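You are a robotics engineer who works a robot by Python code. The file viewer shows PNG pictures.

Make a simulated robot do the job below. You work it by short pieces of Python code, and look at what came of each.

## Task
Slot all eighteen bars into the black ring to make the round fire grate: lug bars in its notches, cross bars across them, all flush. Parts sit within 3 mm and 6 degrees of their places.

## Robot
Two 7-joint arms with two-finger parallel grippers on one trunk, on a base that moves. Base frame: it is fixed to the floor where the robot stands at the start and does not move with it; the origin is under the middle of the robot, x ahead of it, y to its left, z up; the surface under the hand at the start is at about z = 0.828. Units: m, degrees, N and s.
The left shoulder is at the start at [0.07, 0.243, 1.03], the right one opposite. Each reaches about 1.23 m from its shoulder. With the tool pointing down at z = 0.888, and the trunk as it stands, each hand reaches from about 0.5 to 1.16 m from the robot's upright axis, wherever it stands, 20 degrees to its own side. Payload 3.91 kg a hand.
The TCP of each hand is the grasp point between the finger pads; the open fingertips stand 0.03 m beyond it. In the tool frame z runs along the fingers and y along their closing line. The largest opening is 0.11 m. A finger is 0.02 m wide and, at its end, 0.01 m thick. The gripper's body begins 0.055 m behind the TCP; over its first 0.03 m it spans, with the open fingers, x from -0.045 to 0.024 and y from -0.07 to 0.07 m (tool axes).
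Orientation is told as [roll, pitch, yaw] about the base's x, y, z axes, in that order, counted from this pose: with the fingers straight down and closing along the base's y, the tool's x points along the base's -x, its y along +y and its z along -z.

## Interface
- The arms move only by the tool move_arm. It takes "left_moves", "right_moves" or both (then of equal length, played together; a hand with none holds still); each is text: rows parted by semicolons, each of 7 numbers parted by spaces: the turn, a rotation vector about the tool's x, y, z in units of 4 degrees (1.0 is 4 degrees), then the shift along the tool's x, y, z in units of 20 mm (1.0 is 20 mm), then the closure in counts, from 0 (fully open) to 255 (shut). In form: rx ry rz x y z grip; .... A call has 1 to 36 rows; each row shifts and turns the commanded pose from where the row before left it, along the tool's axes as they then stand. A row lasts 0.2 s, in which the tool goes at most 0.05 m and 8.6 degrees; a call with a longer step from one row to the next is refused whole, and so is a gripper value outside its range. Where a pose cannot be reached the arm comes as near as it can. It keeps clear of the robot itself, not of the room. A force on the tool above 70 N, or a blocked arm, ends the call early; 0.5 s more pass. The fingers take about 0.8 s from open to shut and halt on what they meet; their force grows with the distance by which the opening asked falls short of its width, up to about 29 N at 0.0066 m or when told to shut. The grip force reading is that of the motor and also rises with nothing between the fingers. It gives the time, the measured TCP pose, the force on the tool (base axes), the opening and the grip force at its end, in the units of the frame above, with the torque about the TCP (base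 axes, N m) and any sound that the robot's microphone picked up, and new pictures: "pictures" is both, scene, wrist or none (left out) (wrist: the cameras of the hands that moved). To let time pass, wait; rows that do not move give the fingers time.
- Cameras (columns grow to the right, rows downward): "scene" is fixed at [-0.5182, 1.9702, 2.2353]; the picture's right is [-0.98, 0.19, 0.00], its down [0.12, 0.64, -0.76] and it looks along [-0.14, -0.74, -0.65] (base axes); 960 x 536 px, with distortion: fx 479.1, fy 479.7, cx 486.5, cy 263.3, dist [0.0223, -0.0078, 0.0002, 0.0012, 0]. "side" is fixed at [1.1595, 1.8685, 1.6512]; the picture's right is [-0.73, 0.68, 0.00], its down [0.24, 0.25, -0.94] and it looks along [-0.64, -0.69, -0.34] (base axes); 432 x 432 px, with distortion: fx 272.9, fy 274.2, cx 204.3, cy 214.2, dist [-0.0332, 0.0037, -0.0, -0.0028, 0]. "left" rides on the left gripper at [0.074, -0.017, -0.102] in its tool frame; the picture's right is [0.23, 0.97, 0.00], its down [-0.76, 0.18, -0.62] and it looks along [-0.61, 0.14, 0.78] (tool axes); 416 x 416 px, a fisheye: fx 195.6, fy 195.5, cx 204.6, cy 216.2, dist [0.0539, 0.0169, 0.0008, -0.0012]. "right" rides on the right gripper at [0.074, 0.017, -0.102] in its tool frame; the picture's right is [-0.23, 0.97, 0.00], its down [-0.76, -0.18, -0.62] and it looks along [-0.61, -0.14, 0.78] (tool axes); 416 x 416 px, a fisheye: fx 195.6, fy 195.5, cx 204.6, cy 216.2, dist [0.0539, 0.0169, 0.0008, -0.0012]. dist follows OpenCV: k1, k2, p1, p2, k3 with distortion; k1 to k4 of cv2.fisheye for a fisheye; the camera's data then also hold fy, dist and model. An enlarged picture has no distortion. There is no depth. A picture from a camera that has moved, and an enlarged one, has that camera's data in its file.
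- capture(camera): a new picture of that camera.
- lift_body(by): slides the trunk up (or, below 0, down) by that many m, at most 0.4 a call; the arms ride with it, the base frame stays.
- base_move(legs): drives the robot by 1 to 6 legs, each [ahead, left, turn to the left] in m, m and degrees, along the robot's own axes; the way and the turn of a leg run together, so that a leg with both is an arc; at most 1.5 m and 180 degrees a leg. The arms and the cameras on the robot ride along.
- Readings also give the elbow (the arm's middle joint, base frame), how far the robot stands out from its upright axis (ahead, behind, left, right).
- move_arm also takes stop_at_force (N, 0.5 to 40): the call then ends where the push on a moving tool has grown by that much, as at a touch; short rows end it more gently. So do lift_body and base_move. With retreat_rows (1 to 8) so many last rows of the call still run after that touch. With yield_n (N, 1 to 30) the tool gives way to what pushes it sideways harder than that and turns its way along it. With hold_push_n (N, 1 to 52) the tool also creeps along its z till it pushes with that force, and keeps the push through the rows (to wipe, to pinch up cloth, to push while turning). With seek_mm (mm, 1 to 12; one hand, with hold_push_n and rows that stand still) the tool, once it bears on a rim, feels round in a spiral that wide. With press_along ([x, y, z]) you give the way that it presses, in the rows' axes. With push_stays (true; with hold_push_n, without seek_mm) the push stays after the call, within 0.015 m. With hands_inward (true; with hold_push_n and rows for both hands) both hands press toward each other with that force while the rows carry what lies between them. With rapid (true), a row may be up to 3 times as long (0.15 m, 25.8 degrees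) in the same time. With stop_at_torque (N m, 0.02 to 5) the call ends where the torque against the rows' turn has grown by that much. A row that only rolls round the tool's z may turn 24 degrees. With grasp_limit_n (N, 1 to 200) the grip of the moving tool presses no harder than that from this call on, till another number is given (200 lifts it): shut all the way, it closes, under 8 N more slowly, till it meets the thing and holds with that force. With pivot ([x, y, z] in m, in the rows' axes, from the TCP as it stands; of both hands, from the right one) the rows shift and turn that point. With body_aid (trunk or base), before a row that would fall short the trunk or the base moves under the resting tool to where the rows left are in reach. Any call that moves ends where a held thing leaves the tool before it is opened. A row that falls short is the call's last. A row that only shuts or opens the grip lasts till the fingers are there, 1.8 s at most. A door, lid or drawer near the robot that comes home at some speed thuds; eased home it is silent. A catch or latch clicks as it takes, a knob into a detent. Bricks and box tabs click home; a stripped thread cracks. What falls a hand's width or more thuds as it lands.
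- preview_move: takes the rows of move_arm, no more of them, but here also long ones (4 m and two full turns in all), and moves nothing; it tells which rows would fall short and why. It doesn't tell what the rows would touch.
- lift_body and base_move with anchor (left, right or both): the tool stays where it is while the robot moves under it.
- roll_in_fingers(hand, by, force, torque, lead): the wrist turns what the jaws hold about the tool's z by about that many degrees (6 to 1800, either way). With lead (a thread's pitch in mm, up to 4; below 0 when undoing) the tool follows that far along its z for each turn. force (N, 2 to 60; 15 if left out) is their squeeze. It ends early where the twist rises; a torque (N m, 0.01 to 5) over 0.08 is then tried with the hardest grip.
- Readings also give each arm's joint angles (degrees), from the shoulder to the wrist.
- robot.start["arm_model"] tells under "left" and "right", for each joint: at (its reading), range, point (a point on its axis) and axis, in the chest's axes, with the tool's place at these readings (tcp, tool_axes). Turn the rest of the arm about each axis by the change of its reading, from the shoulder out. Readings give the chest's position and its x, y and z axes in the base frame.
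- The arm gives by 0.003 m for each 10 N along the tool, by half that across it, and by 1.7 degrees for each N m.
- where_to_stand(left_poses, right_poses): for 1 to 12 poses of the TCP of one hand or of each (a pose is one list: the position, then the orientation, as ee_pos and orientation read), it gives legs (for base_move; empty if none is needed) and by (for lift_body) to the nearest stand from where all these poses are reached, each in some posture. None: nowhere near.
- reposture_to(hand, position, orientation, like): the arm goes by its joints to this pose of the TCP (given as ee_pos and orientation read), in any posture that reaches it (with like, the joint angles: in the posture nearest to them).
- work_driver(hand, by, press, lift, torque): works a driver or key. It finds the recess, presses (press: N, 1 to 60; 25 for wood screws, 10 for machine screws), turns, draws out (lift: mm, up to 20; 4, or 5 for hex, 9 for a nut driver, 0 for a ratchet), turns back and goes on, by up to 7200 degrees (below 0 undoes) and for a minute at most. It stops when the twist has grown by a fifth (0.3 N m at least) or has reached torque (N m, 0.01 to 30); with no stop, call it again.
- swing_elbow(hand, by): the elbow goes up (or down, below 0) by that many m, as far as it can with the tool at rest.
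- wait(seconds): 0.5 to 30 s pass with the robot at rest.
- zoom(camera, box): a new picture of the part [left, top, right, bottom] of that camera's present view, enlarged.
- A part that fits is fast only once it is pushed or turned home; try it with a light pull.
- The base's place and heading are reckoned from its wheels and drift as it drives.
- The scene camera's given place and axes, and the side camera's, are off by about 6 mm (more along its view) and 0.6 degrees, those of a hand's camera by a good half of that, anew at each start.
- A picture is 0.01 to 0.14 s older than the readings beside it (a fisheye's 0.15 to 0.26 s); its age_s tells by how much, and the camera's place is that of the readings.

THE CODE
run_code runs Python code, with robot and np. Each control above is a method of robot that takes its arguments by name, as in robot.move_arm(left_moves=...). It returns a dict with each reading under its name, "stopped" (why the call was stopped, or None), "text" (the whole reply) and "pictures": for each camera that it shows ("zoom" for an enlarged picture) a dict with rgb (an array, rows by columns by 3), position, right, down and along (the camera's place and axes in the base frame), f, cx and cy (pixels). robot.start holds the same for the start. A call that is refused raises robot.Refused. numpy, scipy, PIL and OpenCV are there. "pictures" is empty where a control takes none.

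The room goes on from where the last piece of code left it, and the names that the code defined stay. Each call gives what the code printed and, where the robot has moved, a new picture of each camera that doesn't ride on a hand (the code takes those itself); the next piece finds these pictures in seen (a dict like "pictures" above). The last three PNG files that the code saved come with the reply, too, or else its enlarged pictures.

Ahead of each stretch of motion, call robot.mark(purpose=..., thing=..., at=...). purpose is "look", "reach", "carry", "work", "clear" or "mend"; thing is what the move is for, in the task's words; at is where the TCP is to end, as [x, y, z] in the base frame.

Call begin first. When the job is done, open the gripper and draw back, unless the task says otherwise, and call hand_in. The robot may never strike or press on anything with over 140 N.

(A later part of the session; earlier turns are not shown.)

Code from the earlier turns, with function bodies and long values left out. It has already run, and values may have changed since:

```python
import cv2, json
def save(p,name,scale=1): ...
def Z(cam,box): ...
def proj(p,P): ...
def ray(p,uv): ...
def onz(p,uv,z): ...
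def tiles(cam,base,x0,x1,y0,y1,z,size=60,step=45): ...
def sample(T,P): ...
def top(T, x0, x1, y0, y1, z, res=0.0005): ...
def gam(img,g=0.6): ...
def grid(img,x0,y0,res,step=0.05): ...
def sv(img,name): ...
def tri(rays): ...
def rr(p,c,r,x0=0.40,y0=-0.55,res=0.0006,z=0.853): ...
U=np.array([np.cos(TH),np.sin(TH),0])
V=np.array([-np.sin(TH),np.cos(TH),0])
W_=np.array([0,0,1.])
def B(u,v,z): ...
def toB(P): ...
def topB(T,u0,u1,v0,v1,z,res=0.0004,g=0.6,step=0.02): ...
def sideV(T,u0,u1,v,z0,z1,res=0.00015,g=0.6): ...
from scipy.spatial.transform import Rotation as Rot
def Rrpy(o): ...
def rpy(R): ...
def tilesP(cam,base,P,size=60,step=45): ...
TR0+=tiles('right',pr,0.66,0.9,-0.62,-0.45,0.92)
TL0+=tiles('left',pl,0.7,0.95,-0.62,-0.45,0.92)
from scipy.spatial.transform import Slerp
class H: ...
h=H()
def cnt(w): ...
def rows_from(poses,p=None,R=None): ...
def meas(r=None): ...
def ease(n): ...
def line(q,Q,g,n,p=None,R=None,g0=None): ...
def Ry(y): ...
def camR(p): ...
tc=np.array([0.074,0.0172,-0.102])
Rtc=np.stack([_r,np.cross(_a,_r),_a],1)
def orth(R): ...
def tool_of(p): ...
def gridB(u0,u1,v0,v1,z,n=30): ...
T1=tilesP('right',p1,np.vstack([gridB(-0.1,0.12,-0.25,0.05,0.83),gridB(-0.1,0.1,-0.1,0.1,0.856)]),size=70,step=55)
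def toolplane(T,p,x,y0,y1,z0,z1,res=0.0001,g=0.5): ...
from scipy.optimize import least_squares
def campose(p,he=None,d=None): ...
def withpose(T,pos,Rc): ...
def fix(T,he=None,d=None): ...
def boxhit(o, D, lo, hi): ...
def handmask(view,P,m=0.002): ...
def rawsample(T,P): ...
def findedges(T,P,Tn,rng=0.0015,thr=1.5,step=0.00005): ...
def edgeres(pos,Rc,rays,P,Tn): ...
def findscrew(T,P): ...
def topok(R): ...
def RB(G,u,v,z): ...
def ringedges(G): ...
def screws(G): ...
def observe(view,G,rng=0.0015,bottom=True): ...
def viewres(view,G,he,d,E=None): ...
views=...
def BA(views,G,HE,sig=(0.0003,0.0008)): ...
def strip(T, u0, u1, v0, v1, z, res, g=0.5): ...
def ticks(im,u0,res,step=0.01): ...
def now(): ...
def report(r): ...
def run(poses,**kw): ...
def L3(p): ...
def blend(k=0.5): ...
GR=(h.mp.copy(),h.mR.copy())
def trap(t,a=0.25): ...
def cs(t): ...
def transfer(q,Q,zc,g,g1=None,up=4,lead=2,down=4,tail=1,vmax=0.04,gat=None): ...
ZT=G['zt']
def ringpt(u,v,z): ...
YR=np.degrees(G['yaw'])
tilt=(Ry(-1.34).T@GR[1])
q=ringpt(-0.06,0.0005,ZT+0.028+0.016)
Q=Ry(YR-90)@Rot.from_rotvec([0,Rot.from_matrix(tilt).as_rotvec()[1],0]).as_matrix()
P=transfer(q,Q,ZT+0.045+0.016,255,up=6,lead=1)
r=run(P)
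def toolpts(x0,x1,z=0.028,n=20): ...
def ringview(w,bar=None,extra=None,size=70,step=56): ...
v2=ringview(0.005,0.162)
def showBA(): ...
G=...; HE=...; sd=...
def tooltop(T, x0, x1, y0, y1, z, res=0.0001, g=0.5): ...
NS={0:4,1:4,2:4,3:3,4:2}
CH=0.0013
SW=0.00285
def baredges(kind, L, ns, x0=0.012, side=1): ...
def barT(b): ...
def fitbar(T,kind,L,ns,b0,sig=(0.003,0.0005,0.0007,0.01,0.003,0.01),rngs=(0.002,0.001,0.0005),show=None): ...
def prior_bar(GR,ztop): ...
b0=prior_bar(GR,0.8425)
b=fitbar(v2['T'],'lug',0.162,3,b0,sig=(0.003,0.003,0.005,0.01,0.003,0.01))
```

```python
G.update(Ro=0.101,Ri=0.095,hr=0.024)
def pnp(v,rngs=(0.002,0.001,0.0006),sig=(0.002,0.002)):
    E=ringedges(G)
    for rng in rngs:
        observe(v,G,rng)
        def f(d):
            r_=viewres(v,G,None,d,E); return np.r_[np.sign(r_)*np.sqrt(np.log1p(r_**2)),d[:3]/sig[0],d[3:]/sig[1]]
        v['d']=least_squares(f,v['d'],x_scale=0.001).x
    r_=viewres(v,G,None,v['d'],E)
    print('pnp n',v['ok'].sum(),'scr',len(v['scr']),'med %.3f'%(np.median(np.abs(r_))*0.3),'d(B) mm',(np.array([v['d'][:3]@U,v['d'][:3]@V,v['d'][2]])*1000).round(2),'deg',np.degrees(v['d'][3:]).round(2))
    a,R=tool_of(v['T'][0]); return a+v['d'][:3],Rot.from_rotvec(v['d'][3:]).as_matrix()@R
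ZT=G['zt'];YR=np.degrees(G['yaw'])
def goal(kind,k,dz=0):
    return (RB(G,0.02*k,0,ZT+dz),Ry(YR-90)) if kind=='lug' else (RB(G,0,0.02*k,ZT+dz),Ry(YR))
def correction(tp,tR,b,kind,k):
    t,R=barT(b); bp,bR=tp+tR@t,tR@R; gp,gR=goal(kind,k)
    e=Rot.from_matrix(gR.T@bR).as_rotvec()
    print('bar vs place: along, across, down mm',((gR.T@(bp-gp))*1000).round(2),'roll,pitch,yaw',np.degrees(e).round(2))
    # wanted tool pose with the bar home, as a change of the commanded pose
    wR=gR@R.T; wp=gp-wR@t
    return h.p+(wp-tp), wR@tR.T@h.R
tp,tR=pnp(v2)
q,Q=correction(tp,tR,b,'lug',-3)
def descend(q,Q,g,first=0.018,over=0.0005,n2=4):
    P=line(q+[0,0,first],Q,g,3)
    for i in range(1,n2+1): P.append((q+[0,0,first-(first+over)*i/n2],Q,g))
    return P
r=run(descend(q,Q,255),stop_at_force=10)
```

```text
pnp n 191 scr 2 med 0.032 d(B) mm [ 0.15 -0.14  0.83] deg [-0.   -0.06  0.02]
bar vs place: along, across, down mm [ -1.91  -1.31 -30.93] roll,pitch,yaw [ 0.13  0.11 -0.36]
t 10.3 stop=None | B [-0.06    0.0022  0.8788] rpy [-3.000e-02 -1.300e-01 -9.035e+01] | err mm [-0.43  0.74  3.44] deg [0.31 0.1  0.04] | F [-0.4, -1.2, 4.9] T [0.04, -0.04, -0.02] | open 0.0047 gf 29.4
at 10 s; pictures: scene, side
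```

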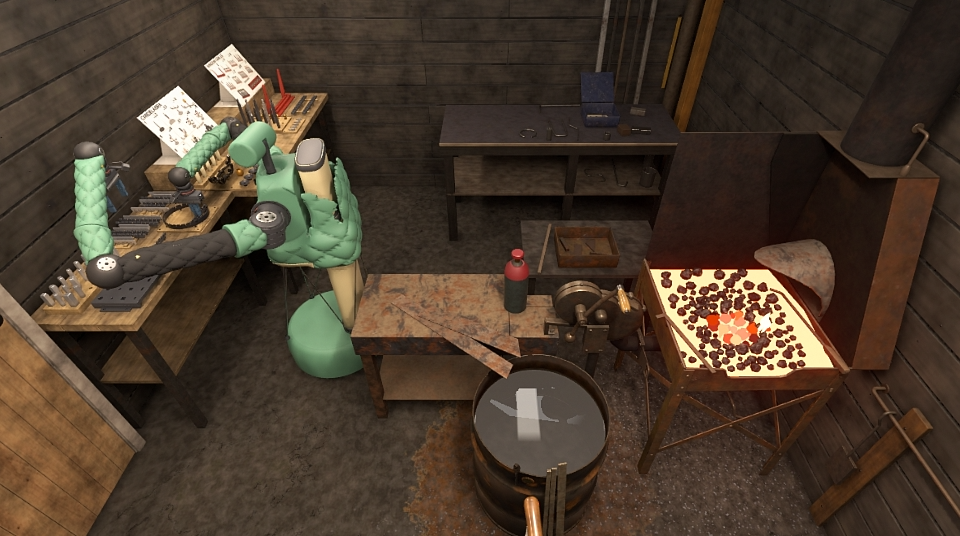

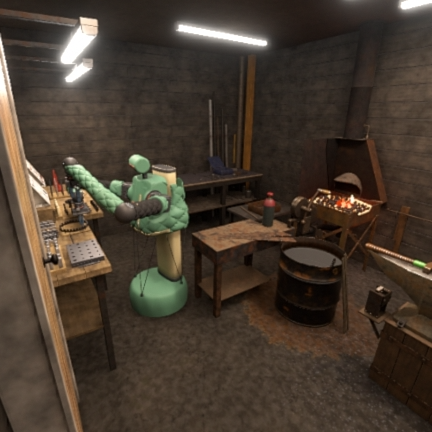

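```python
v3=ringview(0.005,0.162); tp,tR=pnp(v3); b3=fitbar(v3['T'],'lug',0.162,3,b,show='b.png'); correction(tp,tR,b3,'lug',-3)
sv(topB(fix(v3['T'],None,v3['d']),-0.11,0.0,-0.02,0.12,ZT,0.00012,0.5),'ring.png')
z=Z('scene',[155,195,215,232]);sv(gam(z['rgb'],0.7),'z.png')
```

```text
pnp n 183 scr 2 med 0.029 d(B) mm [-0.91 -0.65 -0.76] deg [-0.   -0.04  0.07]
bar in tool: mm [-1.05  0.03 16.76] deg [0.49 0.18 0.1 ] res [(0, 18, -0.0, 0.11), (1, 17, 0.01, 0.04), (2, 9, 0.06, 0.07), (3, 9, -0.05, 0.04), (4, 4, 0.07, 0.0)]
bar vs place: along, across, down mm [ 0.42  0.15 -0.37] roll,pitch,yaw [0.49 0.05 0.38]
at 10 s; pictures: b.png, ring.png, z.png
```

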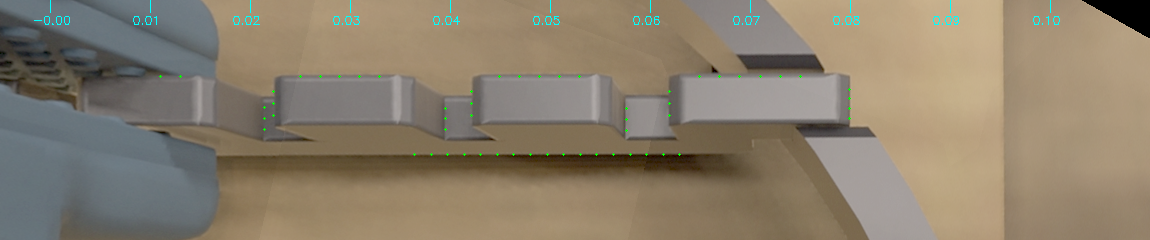

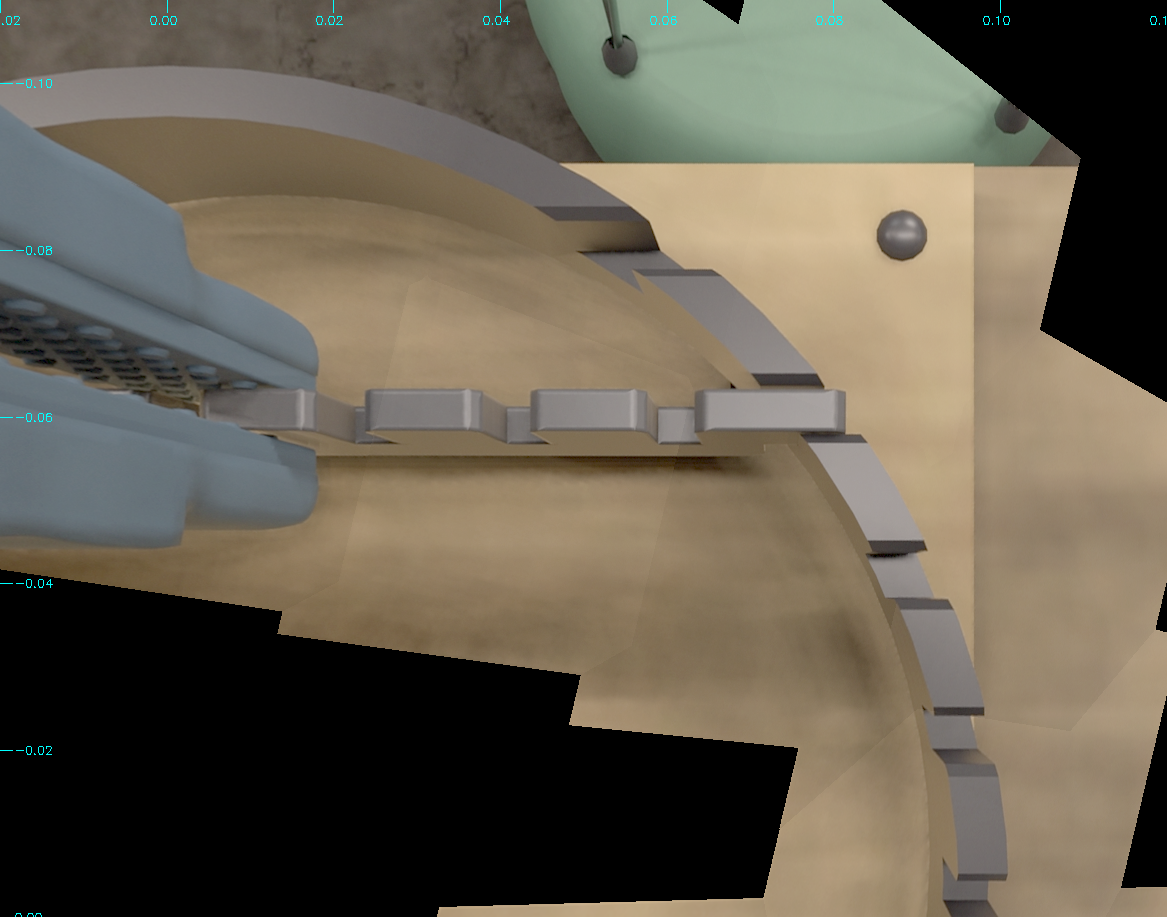

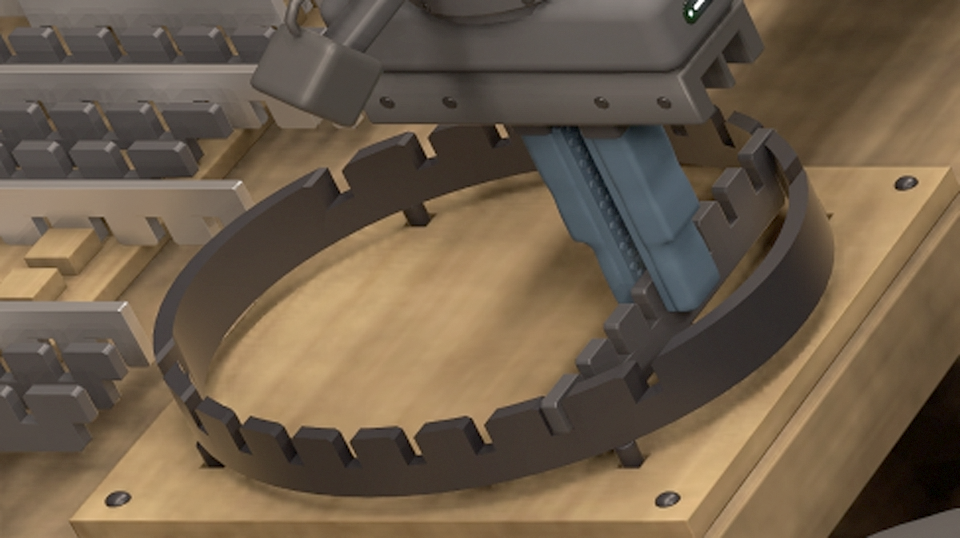

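```python
for v in (views[0],views[1]): pnp(v,(0.001,0.0006),sig=(0.001,0.001))
vL=views[2]; E=ringedges(G)
def f(d):
    r_=viewres(vL,G,vL['he'],d,E); return np.r_[np.sign(r_)*np.sqrt(np.log1p(r_**2)),d[:3]/0.003,d[3:]/0.006]
vL['d']=least_squares(f,vL['d'],x_scale=0.001).x
F0=fix(TR0,None,views[0]['d']); FL=fix(TL0,np.zeros(6),vL['d']); F1=fix(T1,None,views[1]['d'])
# rack near ends from the present view
Tx=tilesP('right',h.pic,gridB(0.11,0.2,-0.2,0.11,0.85,12),70,56); F3=fix(v3['T']+Tx,None,v3['d'])
for zz in (0.850,):
    sv(np.vstack([topB(F0,0.10,0.32,-0.24,0.23,zz,0.00033),topB(FL,0.10,0.32,-0.24,0.23,zz,0.00033),topB(F3,0.10,0.2,-0.24,0.23,zz,0.00033)]),'t.png')
sv(np.vstack([topB(F0,0.02,0.06,0.11,0.31,0.841,0.00015,step=0.01),topB(FL,0.02,0.06,0.11,0.31,0.841,0.00015,step=0.01)]),'s.png')
```

```text
pnp n 326 scr 4 med 0.067 d(B) mm [ 0.29 -0.12 -0.93] deg [ 0.03  0.   -0.02]
pnp n 105 scr 1 med 0.032 d(B) mm [-0.24  0.62 -1.15] deg [-0.01  0.01  0.  ]
at 10 s; pictures: t.png, s.png
```

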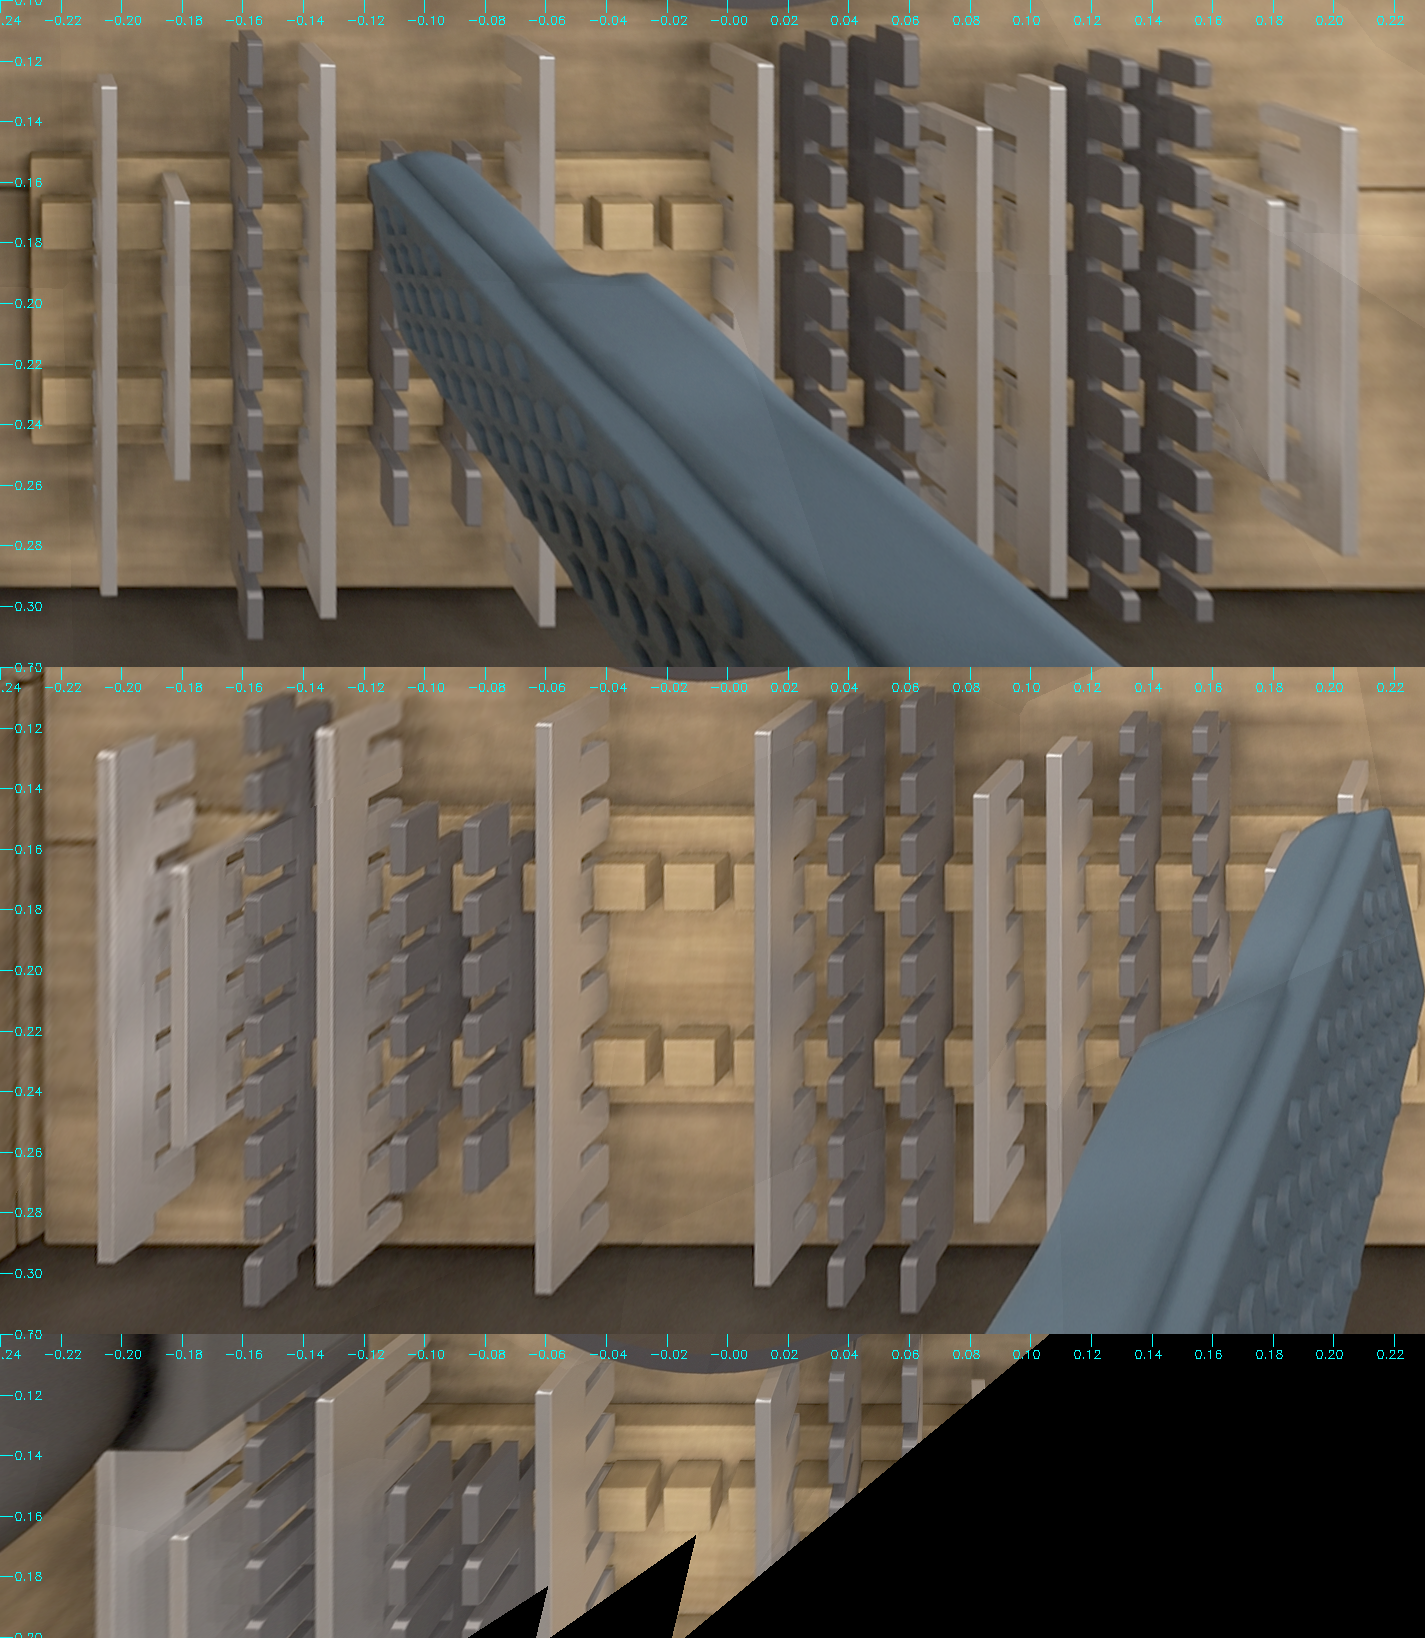

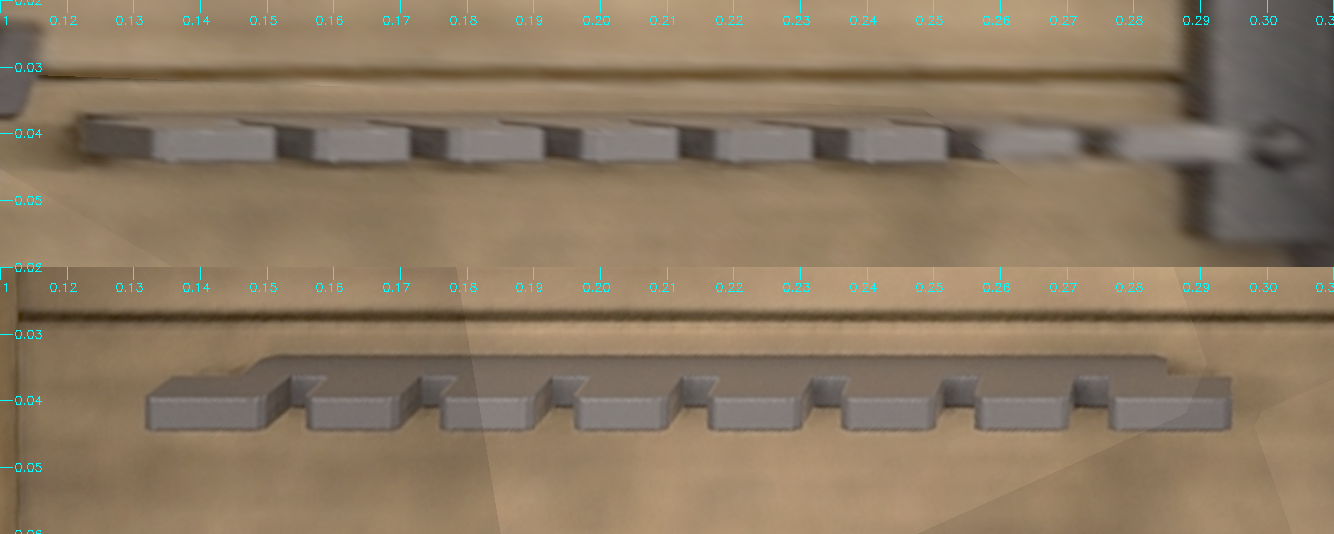

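```python
h.p=h.p+(-0.0014*U-0.00015*V+0.0017*W_); h.R=Rot.from_rotvec(np.radians([0.2,-0.03,0.15])).as_matrix()@h.R
RV=lambda i:-0.2042+0.024*i; RU=0.2122; RZ=0.8508
def release(w=0.0105,up=0.0):
    return run([(h.p+[0,0,up],h.R,cnt(w))])
robot.mark(purpose='clear',thing='lug bar',at=L3(h.p+[0,0,0.03]))
r=release()
q=B(0.0419,0.2133,0.8412+0.0165);Q=Ry(-90)
P=transfer(q,Q,0.912,h.g,cnt(0.016),up=4,lead=3,down=6,tail=3,gat=4)
print(len(P),robot.preview_move(right_moves=rows_from(P))['text']); print(np.array([toB(x[0]) for x in P]).round(3))
robot.mark(purpose='reach',thing='lug bar',at=L3(q))
r=run(P)
Tg=tilesP('right',h.pic,np.vstack([toolpts(0.0,0.09,0.016),toolpts(0.0,0.09,0.04)]),70,56)
GR=(h.mp.copy(),h.mR.copy())
bb=fitbar(Tg,'lug',0.1625,3,prior_bar(GR,0.8412),sig=(0.003,0.003,0.002,0.003,0.003,0.01),rngs=(0.003,0.0015,0.0005),show='b.png')
```

```text
t 11.3 stop=None | B [-0.0596  0.0021  0.8779] rpy [ -0.19  -0.15 -90.27] | err mm [1.4  0.85 0.81] deg [ 0.12  0.29 -0.03] | F [0.0, 1.1, 0.2] T [0.01, 0.0, -0.02] | open 0.0107 gf 0.0
14 every row is in reach
[[-0.061  0.001  0.882]
 [-0.061  0.001  0.895]
 [-0.061  0.001  0.907]
 [-0.058  0.008  0.912]
 [-0.044  0.037  0.912]
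 [-0.027  0.072  0.912]
 [-0.01   0.107  0.912]
 [ 0.008  0.143  0.912]
 [ 0.025  0.178  0.908]
 [ 0.039  0.207  0.898]
 [ 0.042  0.213  0.885]
 [ 0.042  0.213  0.871]
 [ 0.042  0.213  0.861]
 [ 0.042  0.213  0.858]]
t 15.3 stop=None | B [0.0434 0.2135 0.8587] rpy [  0.16  -0.27 -90.32] | err mm [1.47 0.21 1.  ] deg [-0.3  -0.11 -0.32] | F [-0.6, 0.0, -0.1] T [0.0, 0.01, -0.01] | open 0.0159 gf 0.1
bar in tool: mm [-0.35 -0.63 13.63] deg [ 0.04  0.26 -0.28] res [(0, 19, -0.0, 0.01), (1, 17, -0.0, 0.01), (2, 9, 0.01, 0.23), (3, 9, -0.0, 0.24), (4, 4, 0.0, 0.0)]
at 15 s; pictures: scene, side, b.png
```

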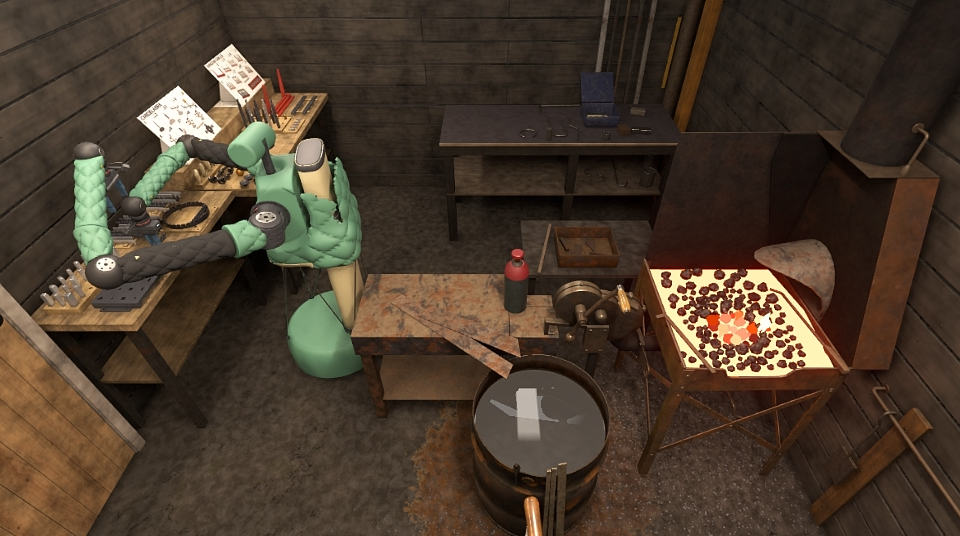

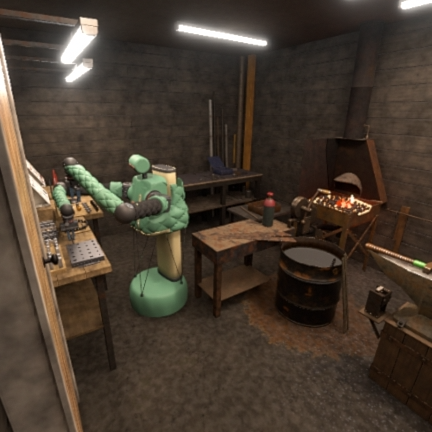

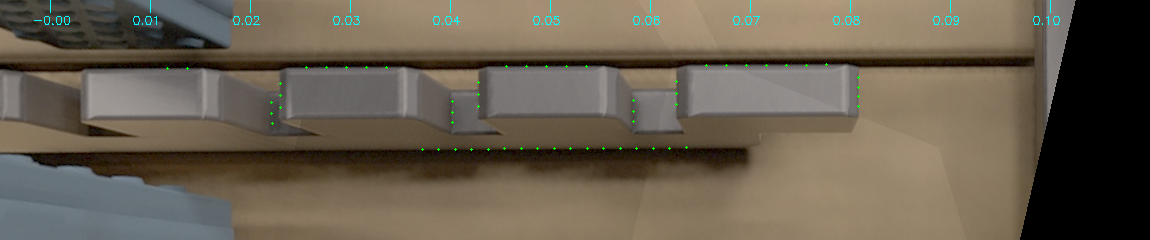

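```python
for z0 in (0.008,0.011,0.014,0.017):
    b0=prior_bar(GR,0.8412); b0[2]=z0
    bb=fitbar(Tg,'lug',0.1625,3,b0,sig=(0.003,0.003,0.005,0.003,0.003,0.01),rngs=(0.001,0.0005))
sv(np.vstack([tooltop(Tg,-0.01,0.11,-0.015,0.02,0.016,0.00008),tooltop(v2['T'],-0.01,0.11,-0.015,0.02,0.016,0.00008)]),'b.png')
save(h.pic,'r.png',2)
z=Z('scene',[125,205,185,255]);sv(gam(z['rgb'],0.7),'z.png')
print(r['text'])
```

```text
bar in tool: mm [-0.45 -0.29 11.85] deg [ 0.25  0.2  -0.28] res [(0, 19, -0.03, 0.01), (1, 17, 0.03, 0.02), (2, 6, 0.17, 0.24), (3, 9, 0.0, 0.19), (4, 4, -0.03, 0.0)]
bar in tool: mm [-0.34 -0.58 13.34] deg [ 0.07  0.21 -0.28] res [(0, 19, -0.01, 0.01), (1, 17, 0.01, 0.01), (2, 9, 0.03, 0.04), (3, 9, -0.05, 0.21), (4, 4, -0.03, 0.0)]
bar in tool: mm [-0.34 -0.59 13.43] deg [ 0.06  0.24 -0.28] res [(0, 19, -0.01, 0.01), (1, 17, 0.0, 0.01), (2, 9, 0.01, 0.04), (3, 9, 0.04, 0.24), (4, 4, -0.02, 0.0)]
bar in tool: mm [-0.22  0.91 16.01] deg [ 0.03  0.27 -0.54] res [(0, 1, -0.09, 0.0), (1, 17, 0.01, 0.15), (2, 9, -0.01, 0.21), (3, 7, -0.0, 0.21), (4, 4, 0.04, 0.1)]
t: 15.3
left_ee_pos: [0.6319, 0.1068, 1.1715]
left_orientation: [0.0, 0.1, 0.0]
left_force: [-0.2, -0.2, 0.2]
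left_ft_torque: [0.04, 0.0, -0.04]
left_opening: 0.1101
left_gripper_force: 0.1
left_joint angles: [102.4, 36.9, -66.0, 110.1, -68.7, 115.1, -100.0]
left_elbow: [0.5083, 0.5384, 1.1438]
right_ee_pos: [0.6638, -0.0208, 0.8574]
right_orientation: [0.3, -0.2, -101.2]
right_force: [-0.6, 0.0, -0.1]
right_ft_torque: [0.0, 0.01, -0.01]
right_opening: 0.0159
right_gripper_force: 0.1
right_joint angles: [95.8, 33.2, -94.2, 114.8, -86.7, 87.2, 2.6]
right_elbow: [0.5411, -0.5089, 1.0774]
right joints allow a turn about the tool's z of: [170.0, -170.0]
trunk travel left (down, up): [-0.477, 0.463]
robot x, y, heading: [0.0023, 0.0028, 0.0]
stands out: [0.723, 0.27, 0.632, 0.586]
chest position: [0.0105, 0.0004, 1.0324]
chest axes: [[0.9999, 0.0, -0.0101], [0.0, 1.0, -0.0004], [0.0101, 0.0004, 0.9999]]
at 15 s; pictures: b.png, r.png, z.png
```

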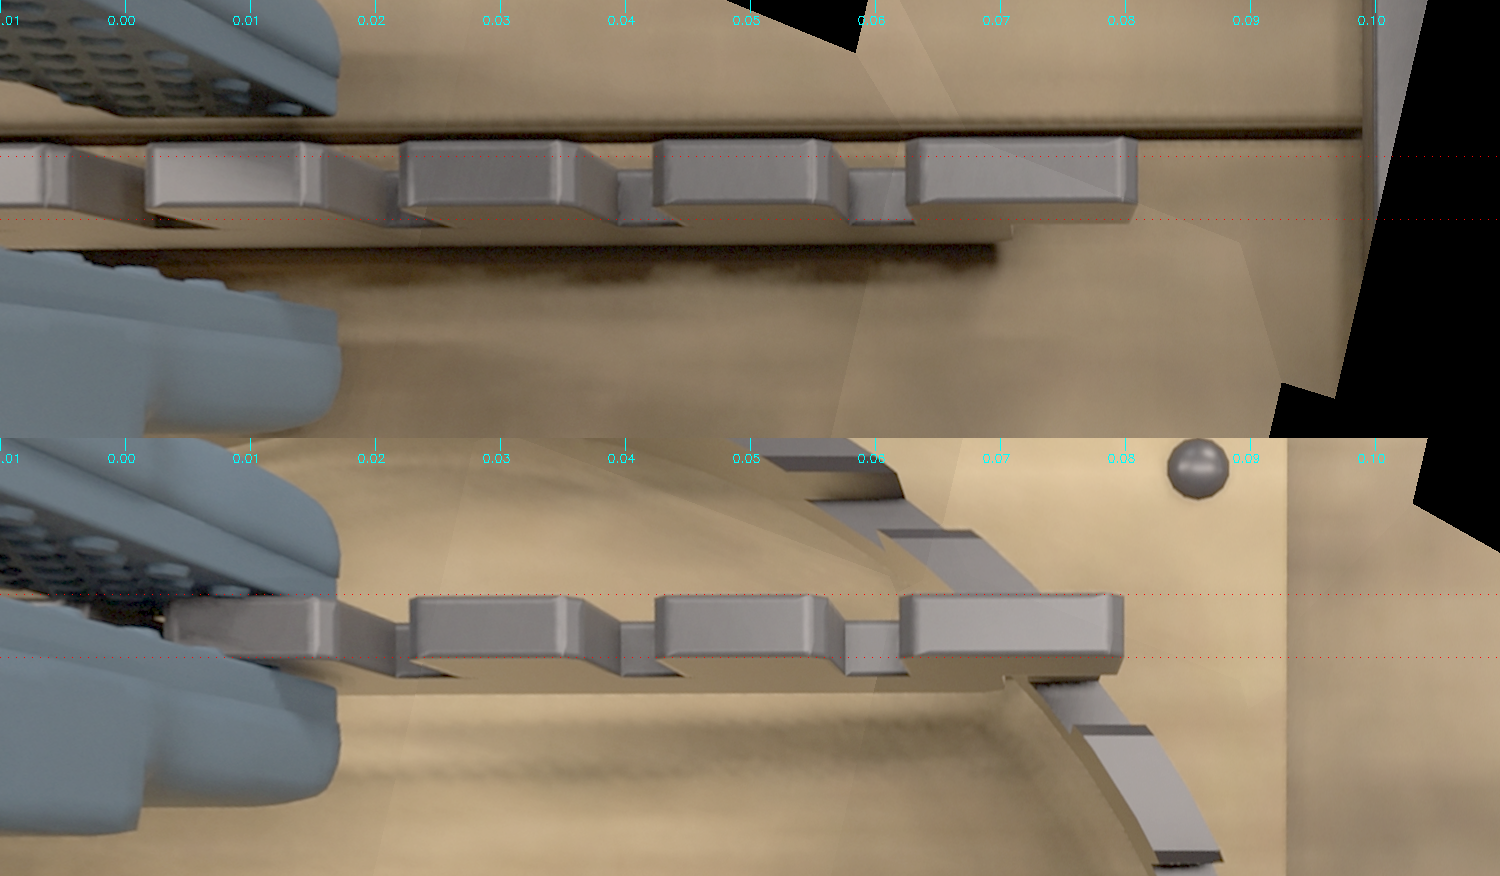

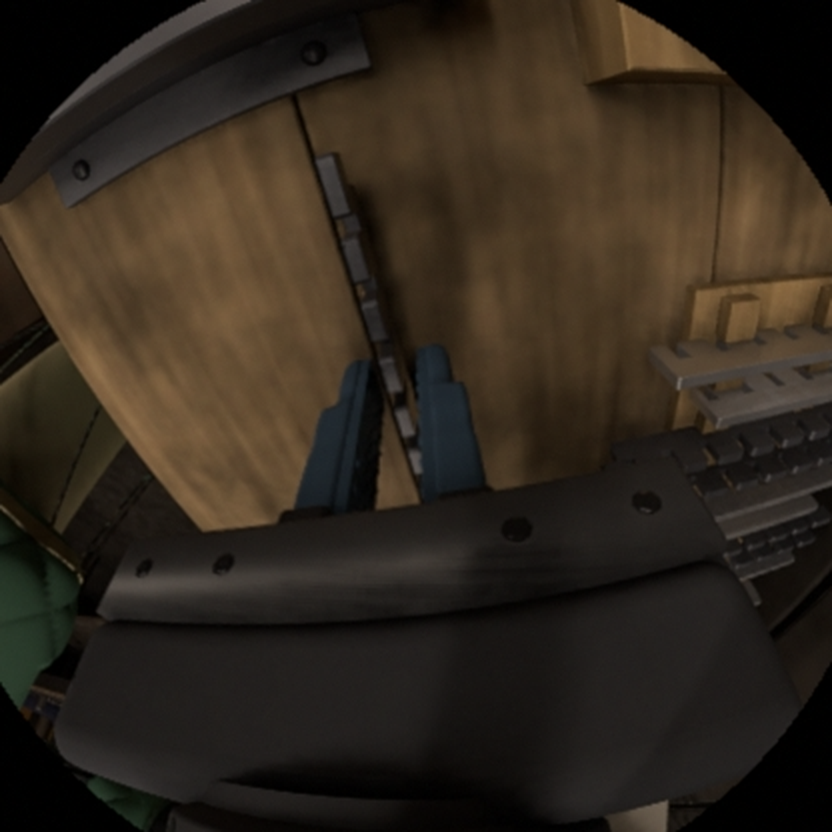

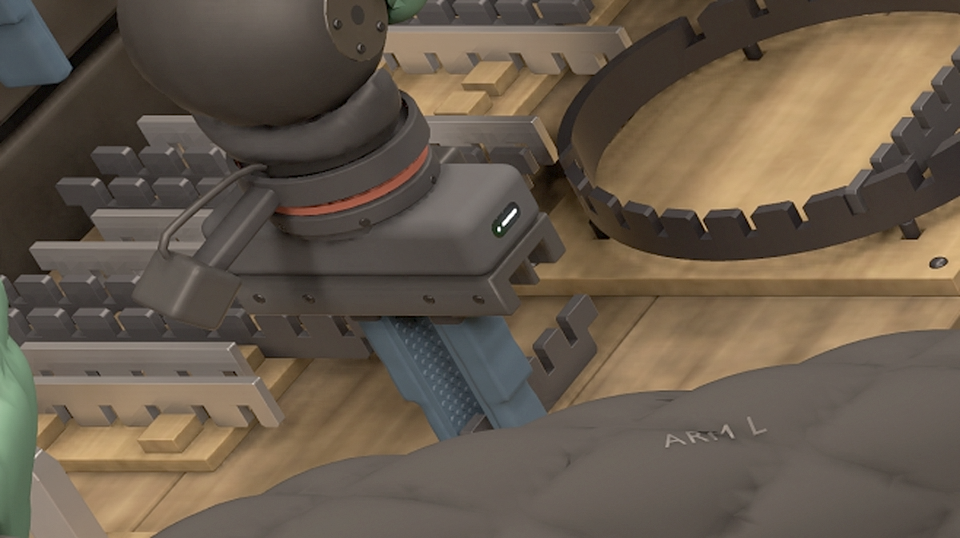

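```python
def grip():
    r=run([(h.p.copy(),h.R.copy(),255)])
    assert 0.0035<r['right_opening']<0.0062, 'grip?'
    return r
def hoverpose(kind,k,b,dz=0.028):
    t,R=barT(b); gp,gR=goal(kind,k,dz); wR=gR@R.T; return gp-wR@t,wR
def snap(bb): return np.array([bb[0],0,bb[2],0.004,bb[4],-0.002])
def hover_measure(kind,k,L,b0,sig=(0.001,0.0005,0.0005,0.01,0.002,0.01)):
    v=ringview(0.005,L); tp,tR=pnp(v); b=fitbar(v['T'],kind,L,NS[abs(k)],b0,sig=sig,rngs=(0.0012,0.0007,0.0005),show='b.png')
    print('real - commanded mm',((toB(tp)-toB(h.p))*1000).round(2),'deg',np.degrees(Rot.from_matrix(tR@h.R.T).as_rotvec()).round(2))
    h.p,h.R=tp,tR; h.v=v
    q,Q=correction(tp,tR,b,kind,k); return b,q,Q
bb=fitbar(Tg,'lug',0.1625,3,np.array([0,0,0.0134,0,0.0045,0]),sig=(0.003,0.003,0.002,0.003,0.003,0.01),rngs=(0.001,0.0005))
r=grip(); b0=snap(bb)
q,Q=hoverpose('lug',3,b0)
P=transfer(q,Q,q[2]+0.014,255,up=5,lead=3,down=4,tail=1)
robot.mark(purpose='carry',thing='lug bar',at=L3(q-[0,0,0.028]))
r=run(P)
b,q,Q=hover_measure('lug',3,0.1625,b0)
```

```text
bar in tool: mm [-0.34 -0.59 13.42] deg [ 0.06  0.23 -0.28] res [(0, 19, -0.01, 0.01), (1, 17, 0.01, 0.01), (2, 9, 0.01, 0.04), (3, 9, 0.04, 0.24), (4, 4, -0.02, 0.0)]
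t 16.1 stop=None | B [0.0426 0.2124 0.857 ] rpy [ 8.000e-02 -2.300e-01 -9.019e+01] | err mm [ 0.7  -0.93 -0.73] deg [-0.24 -0.03 -0.19] | F [-0.1, -0.7, 0.1] T [-0.03, -0.01, 0.0] | open 0.0046 gf 29.5
t 19.7 stop=None | B [5.960e-02 7.000e-04 9.022e-01] rpy [  0.12  -0.16 -90.42] | err mm [ 0.76  0.32 -0.14] deg [ 0.09  0.09 -0.31] | F [0.7, -0.2, -1.7] T [-0.04, 0.04, -0.01] | open 0.0046 gf 28.7
pnp n 224 scr 2 med 0.042 d(B) mm [-0.67 -0.58 -1.03] deg [-0.03 -0.04  0.08]
bar in tool: mm [ 0.63  0.03 13.46] deg [ 0.17  0.19 -0.24] res [(0, 19, 0.0, 0.05), (1, 17, -0.01, 0.02), (2, 9, 0.04, 0.02), (3, 9, -0.03, 0.02), (4, 4, -0.01, 0.01)]
real - commanded mm [ 0.1  -0.26 -1.17] deg [ 0.06  0.06 -0.23]
bar vs place: along, across, down mm [  0.72   0.11 -26.79] roll,pitch,yaw [0.  0.  0.1]
at 20 s; pictures: scene, side, b.png
```

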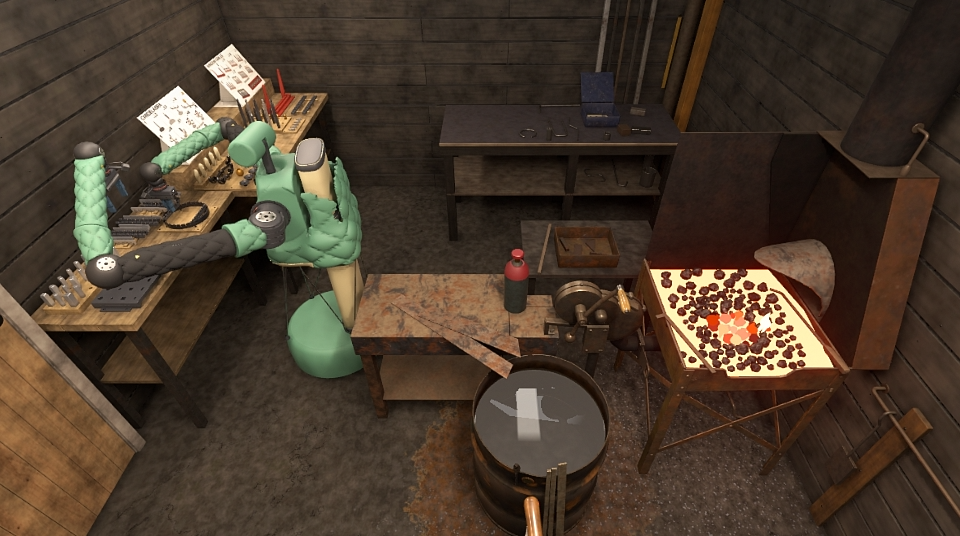

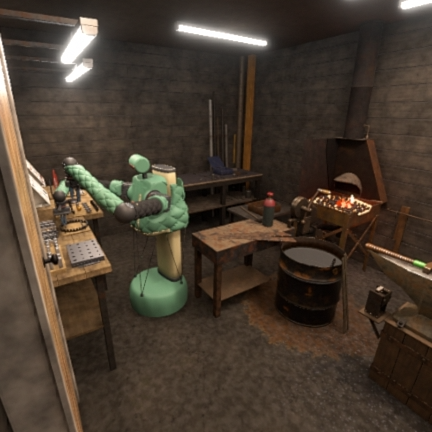

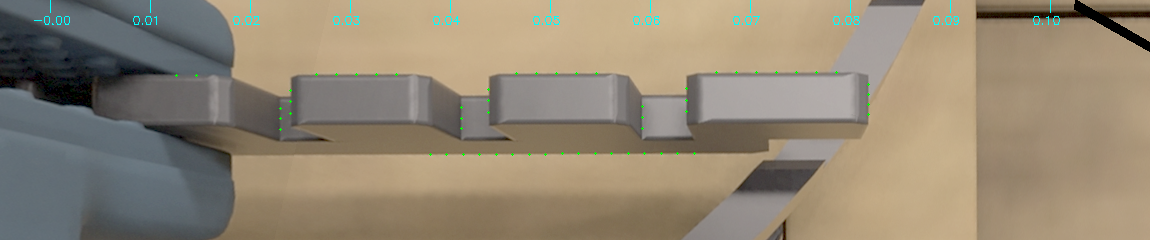

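```python
def seatcheck(kind,k,L,b):
    v=ringview(0.005,L); tp,tR=pnp(v); b2=fitbar(v['T'],kind,L,NS[abs(k)],b,sig=(0.001,0.0005,0.0005,0.01,0.002,0.01),rngs=(0.001,0.0005),show='b.png')
    print('real - commanded mm',((toB(tp)-toB(h.p))*1000).round(2),'deg',np.degrees(Rot.from_matrix(tR@h.R.T).as_rotvec()).round(2))
    correction(tp,tR,b2,kind,k); h.v=v
    t,R=barT(b2); gp,gR=goal(kind,k); return gR.T@(tp+tR@t-gp),np.degrees(Rot.from_matrix(gR.T@tR@R).as_rotvec())
r=run(descend(q,Q,255,over=0.0005),stop_at_force=10)
e=seatcheck('lug',3,0.1625,b)
```

```text
t 21.5 stop=None | B [5.990e-02 4.000e-04 8.753e-01] rpy [ 9.000e-02 -6.300e-01 -9.016e+01] | err mm [1.04 1.01 1.43] deg [-0.42  0.16  0.08] | F [-0.7, -0.7, 1.1] T [-0.24, 0.07, 0.04] | open 0.0047 gf 28.9
pnp n 200 scr 1 med 0.035 d(B) mm [-1.28 -0.21  0.5 ] deg [ 0.17 -0.09  0.  ]
bar in tool: mm [ 0.52 -0.19 13.26] deg [ 0.47  0.23 -0.  ] res [(0, 19, -0.01, 0.16), (1, 14, -0.0, 0.06), (2, 9, -0.05, 0.02), (3, 9, 0.02, 0.02), (4, 4, 0.05, 0.15)]
real - commanded mm [-0.24  0.8   1.93] deg [-0.24  0.07  0.08]
bar vs place: along, across, down mm [ 0.63 -0.47 -1.63] roll,pitch,yaw [ 0.32 -0.21  0.16]
at 22 s; pictures: scene, side, b.png
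```

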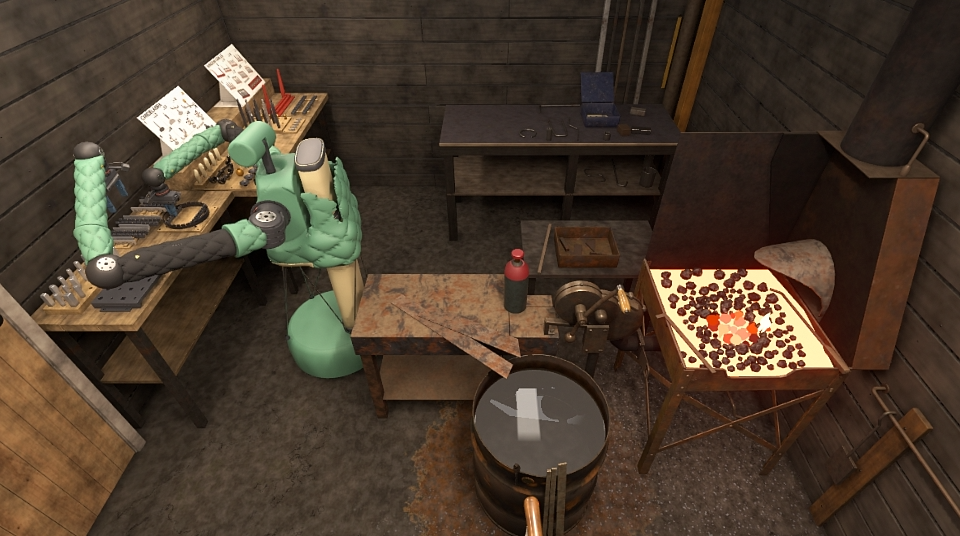

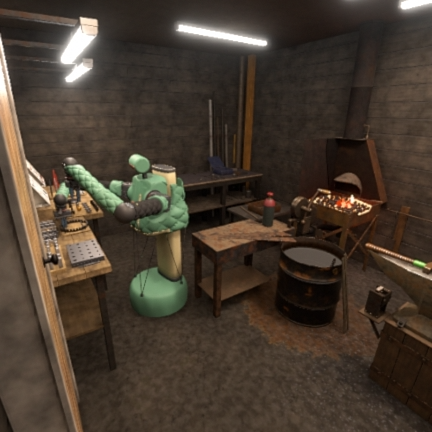

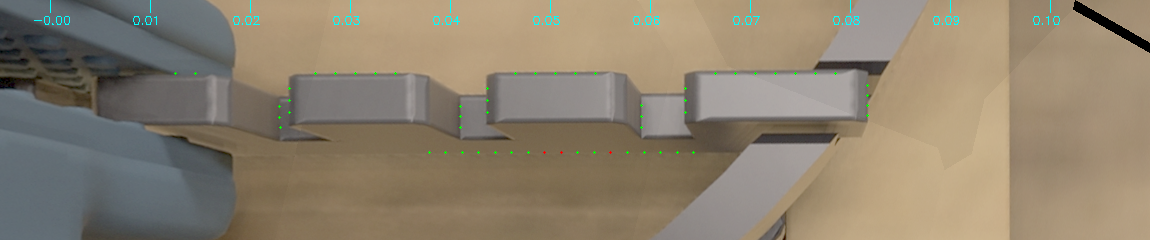

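```python
z=Z('scene',[150,192,210,230]);sv(gam(z['rgb'],0.6),'z.png')
pl2=robot.capture(camera='left')['pictures']['left']
TL2=tilesP('left',pl2,gridB(-0.1,0.11,-0.11,0.11,0.86,8),45,36); print(len(TL2))
FL2=fix(TL2,np.zeros(6),vL['d'])
sv(topB(FL2,-0.11,0.11,-0.12,0.12,ZT,0.00022,0.5),'ring.png')
b2=fitbar(h.v['T'],'lug',0.1625,3,b,sig=(0.003,0.0005,0.003,0.01,0.03,0.01),rngs=(0.001,0.0005))
```

```text
13
bar in tool: mm [ 0.5  -0.19 13.34] deg [0.48 0.6  0.04] res [(0, 19, -0.0, 0.16), (1, 13, 0.01, 0.06), (2, 9, 0.0, 0.02), (3, 9, -0.0, 0.01), (4, 4, 0.03, 0.15)]
at 22 s; pictures: z.png, ring.png
```

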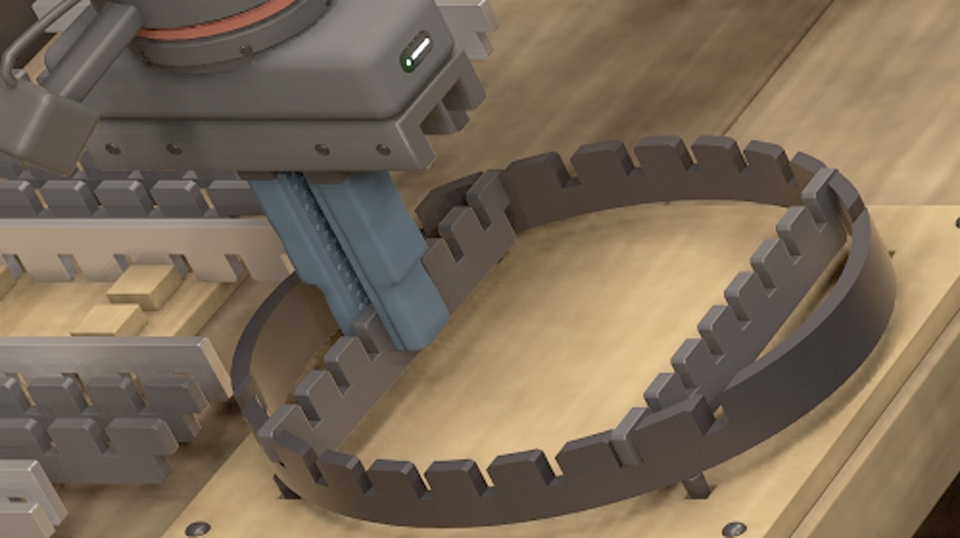

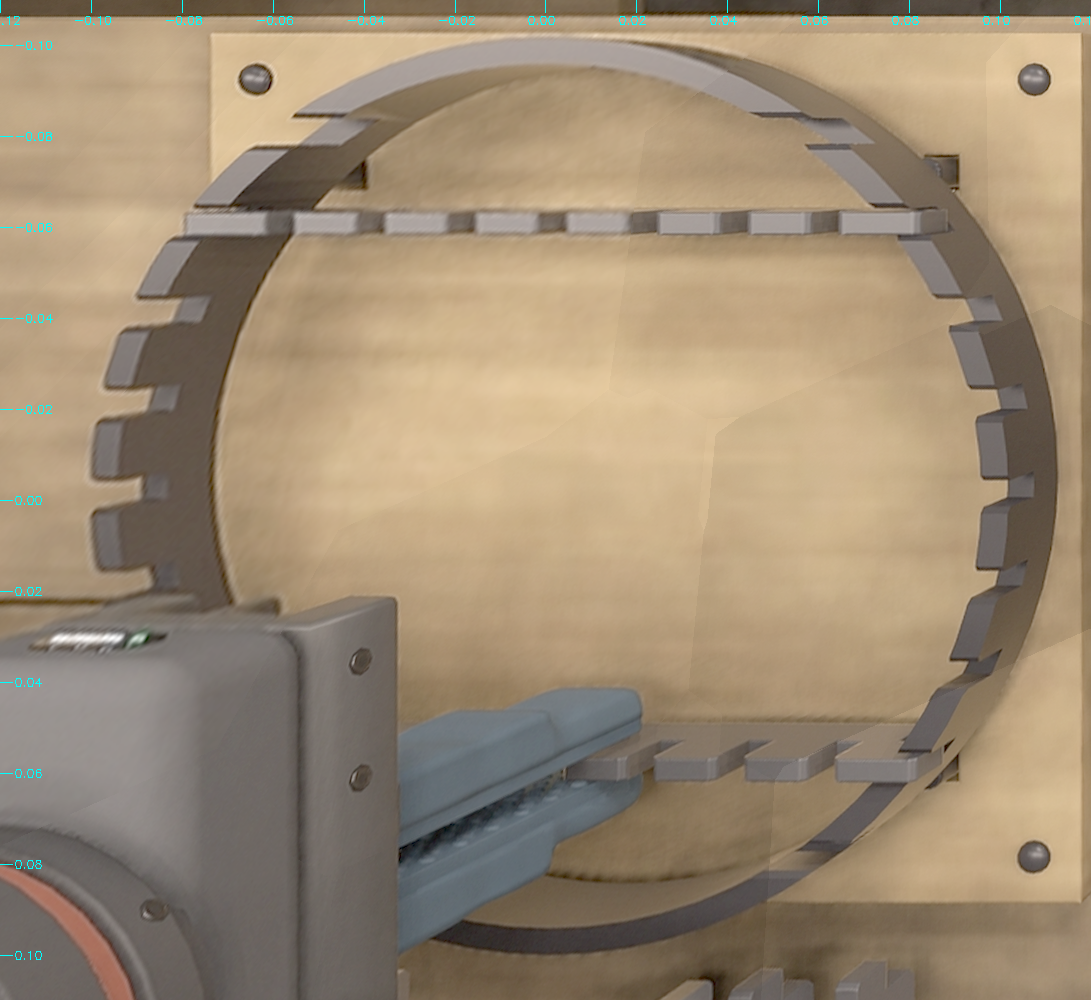

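```python
robot.mark(purpose='work',thing='lug bar',at=L3(h.p-[0,0,0.003]))
r=run([(h.p-[0,0,0.0015],h.R,255),(h.p-[0,0,0.003],h.R,255)],stop_at_force=15)
e=seatcheck('lug',3,0.1625,b)
z=Z('scene',[150,192,210,230]);sv(gam(z['rgb'],0.6),'z.png')
```

```text
t 22.2 stop=None | B [0.0593 0.0014 0.8746] rpy [  0.18  -0.58 -90.21] | err mm [0.45 2.   3.74] deg [-0.39  0.07  0.03] | F [-0.6, 0.1, 6.9] T [-0.25, 0.07, 0.05] | open 0.0046 gf 29.3
pnp n 197 scr 1 med 0.034 d(B) mm [-0.56 -1.14 -0.22] deg [-0.02 -0.02  0.01]
bar in tool: mm [ 0.58 -0.05 13.36] deg [ 0.3   0.18 -0.22] res [(0, 19, 0.01, 0.16), (1, 16, -0.0, 0.07), (2, 9, 0.01, 0.02), (3, 9, -0.01, 0.01), (4, 4, 0.01, 0.13)]
real - commanded mm [-0.11  0.85  3.52] deg [-0.41  0.05  0.04]
bar vs place: along, across, down mm [ 0.71 -0.18 -0.12] roll,pitch,yaw [ 0.11 -0.41 -0.01]
at 22 s; pictures: scene, side, b.png, z.png
```

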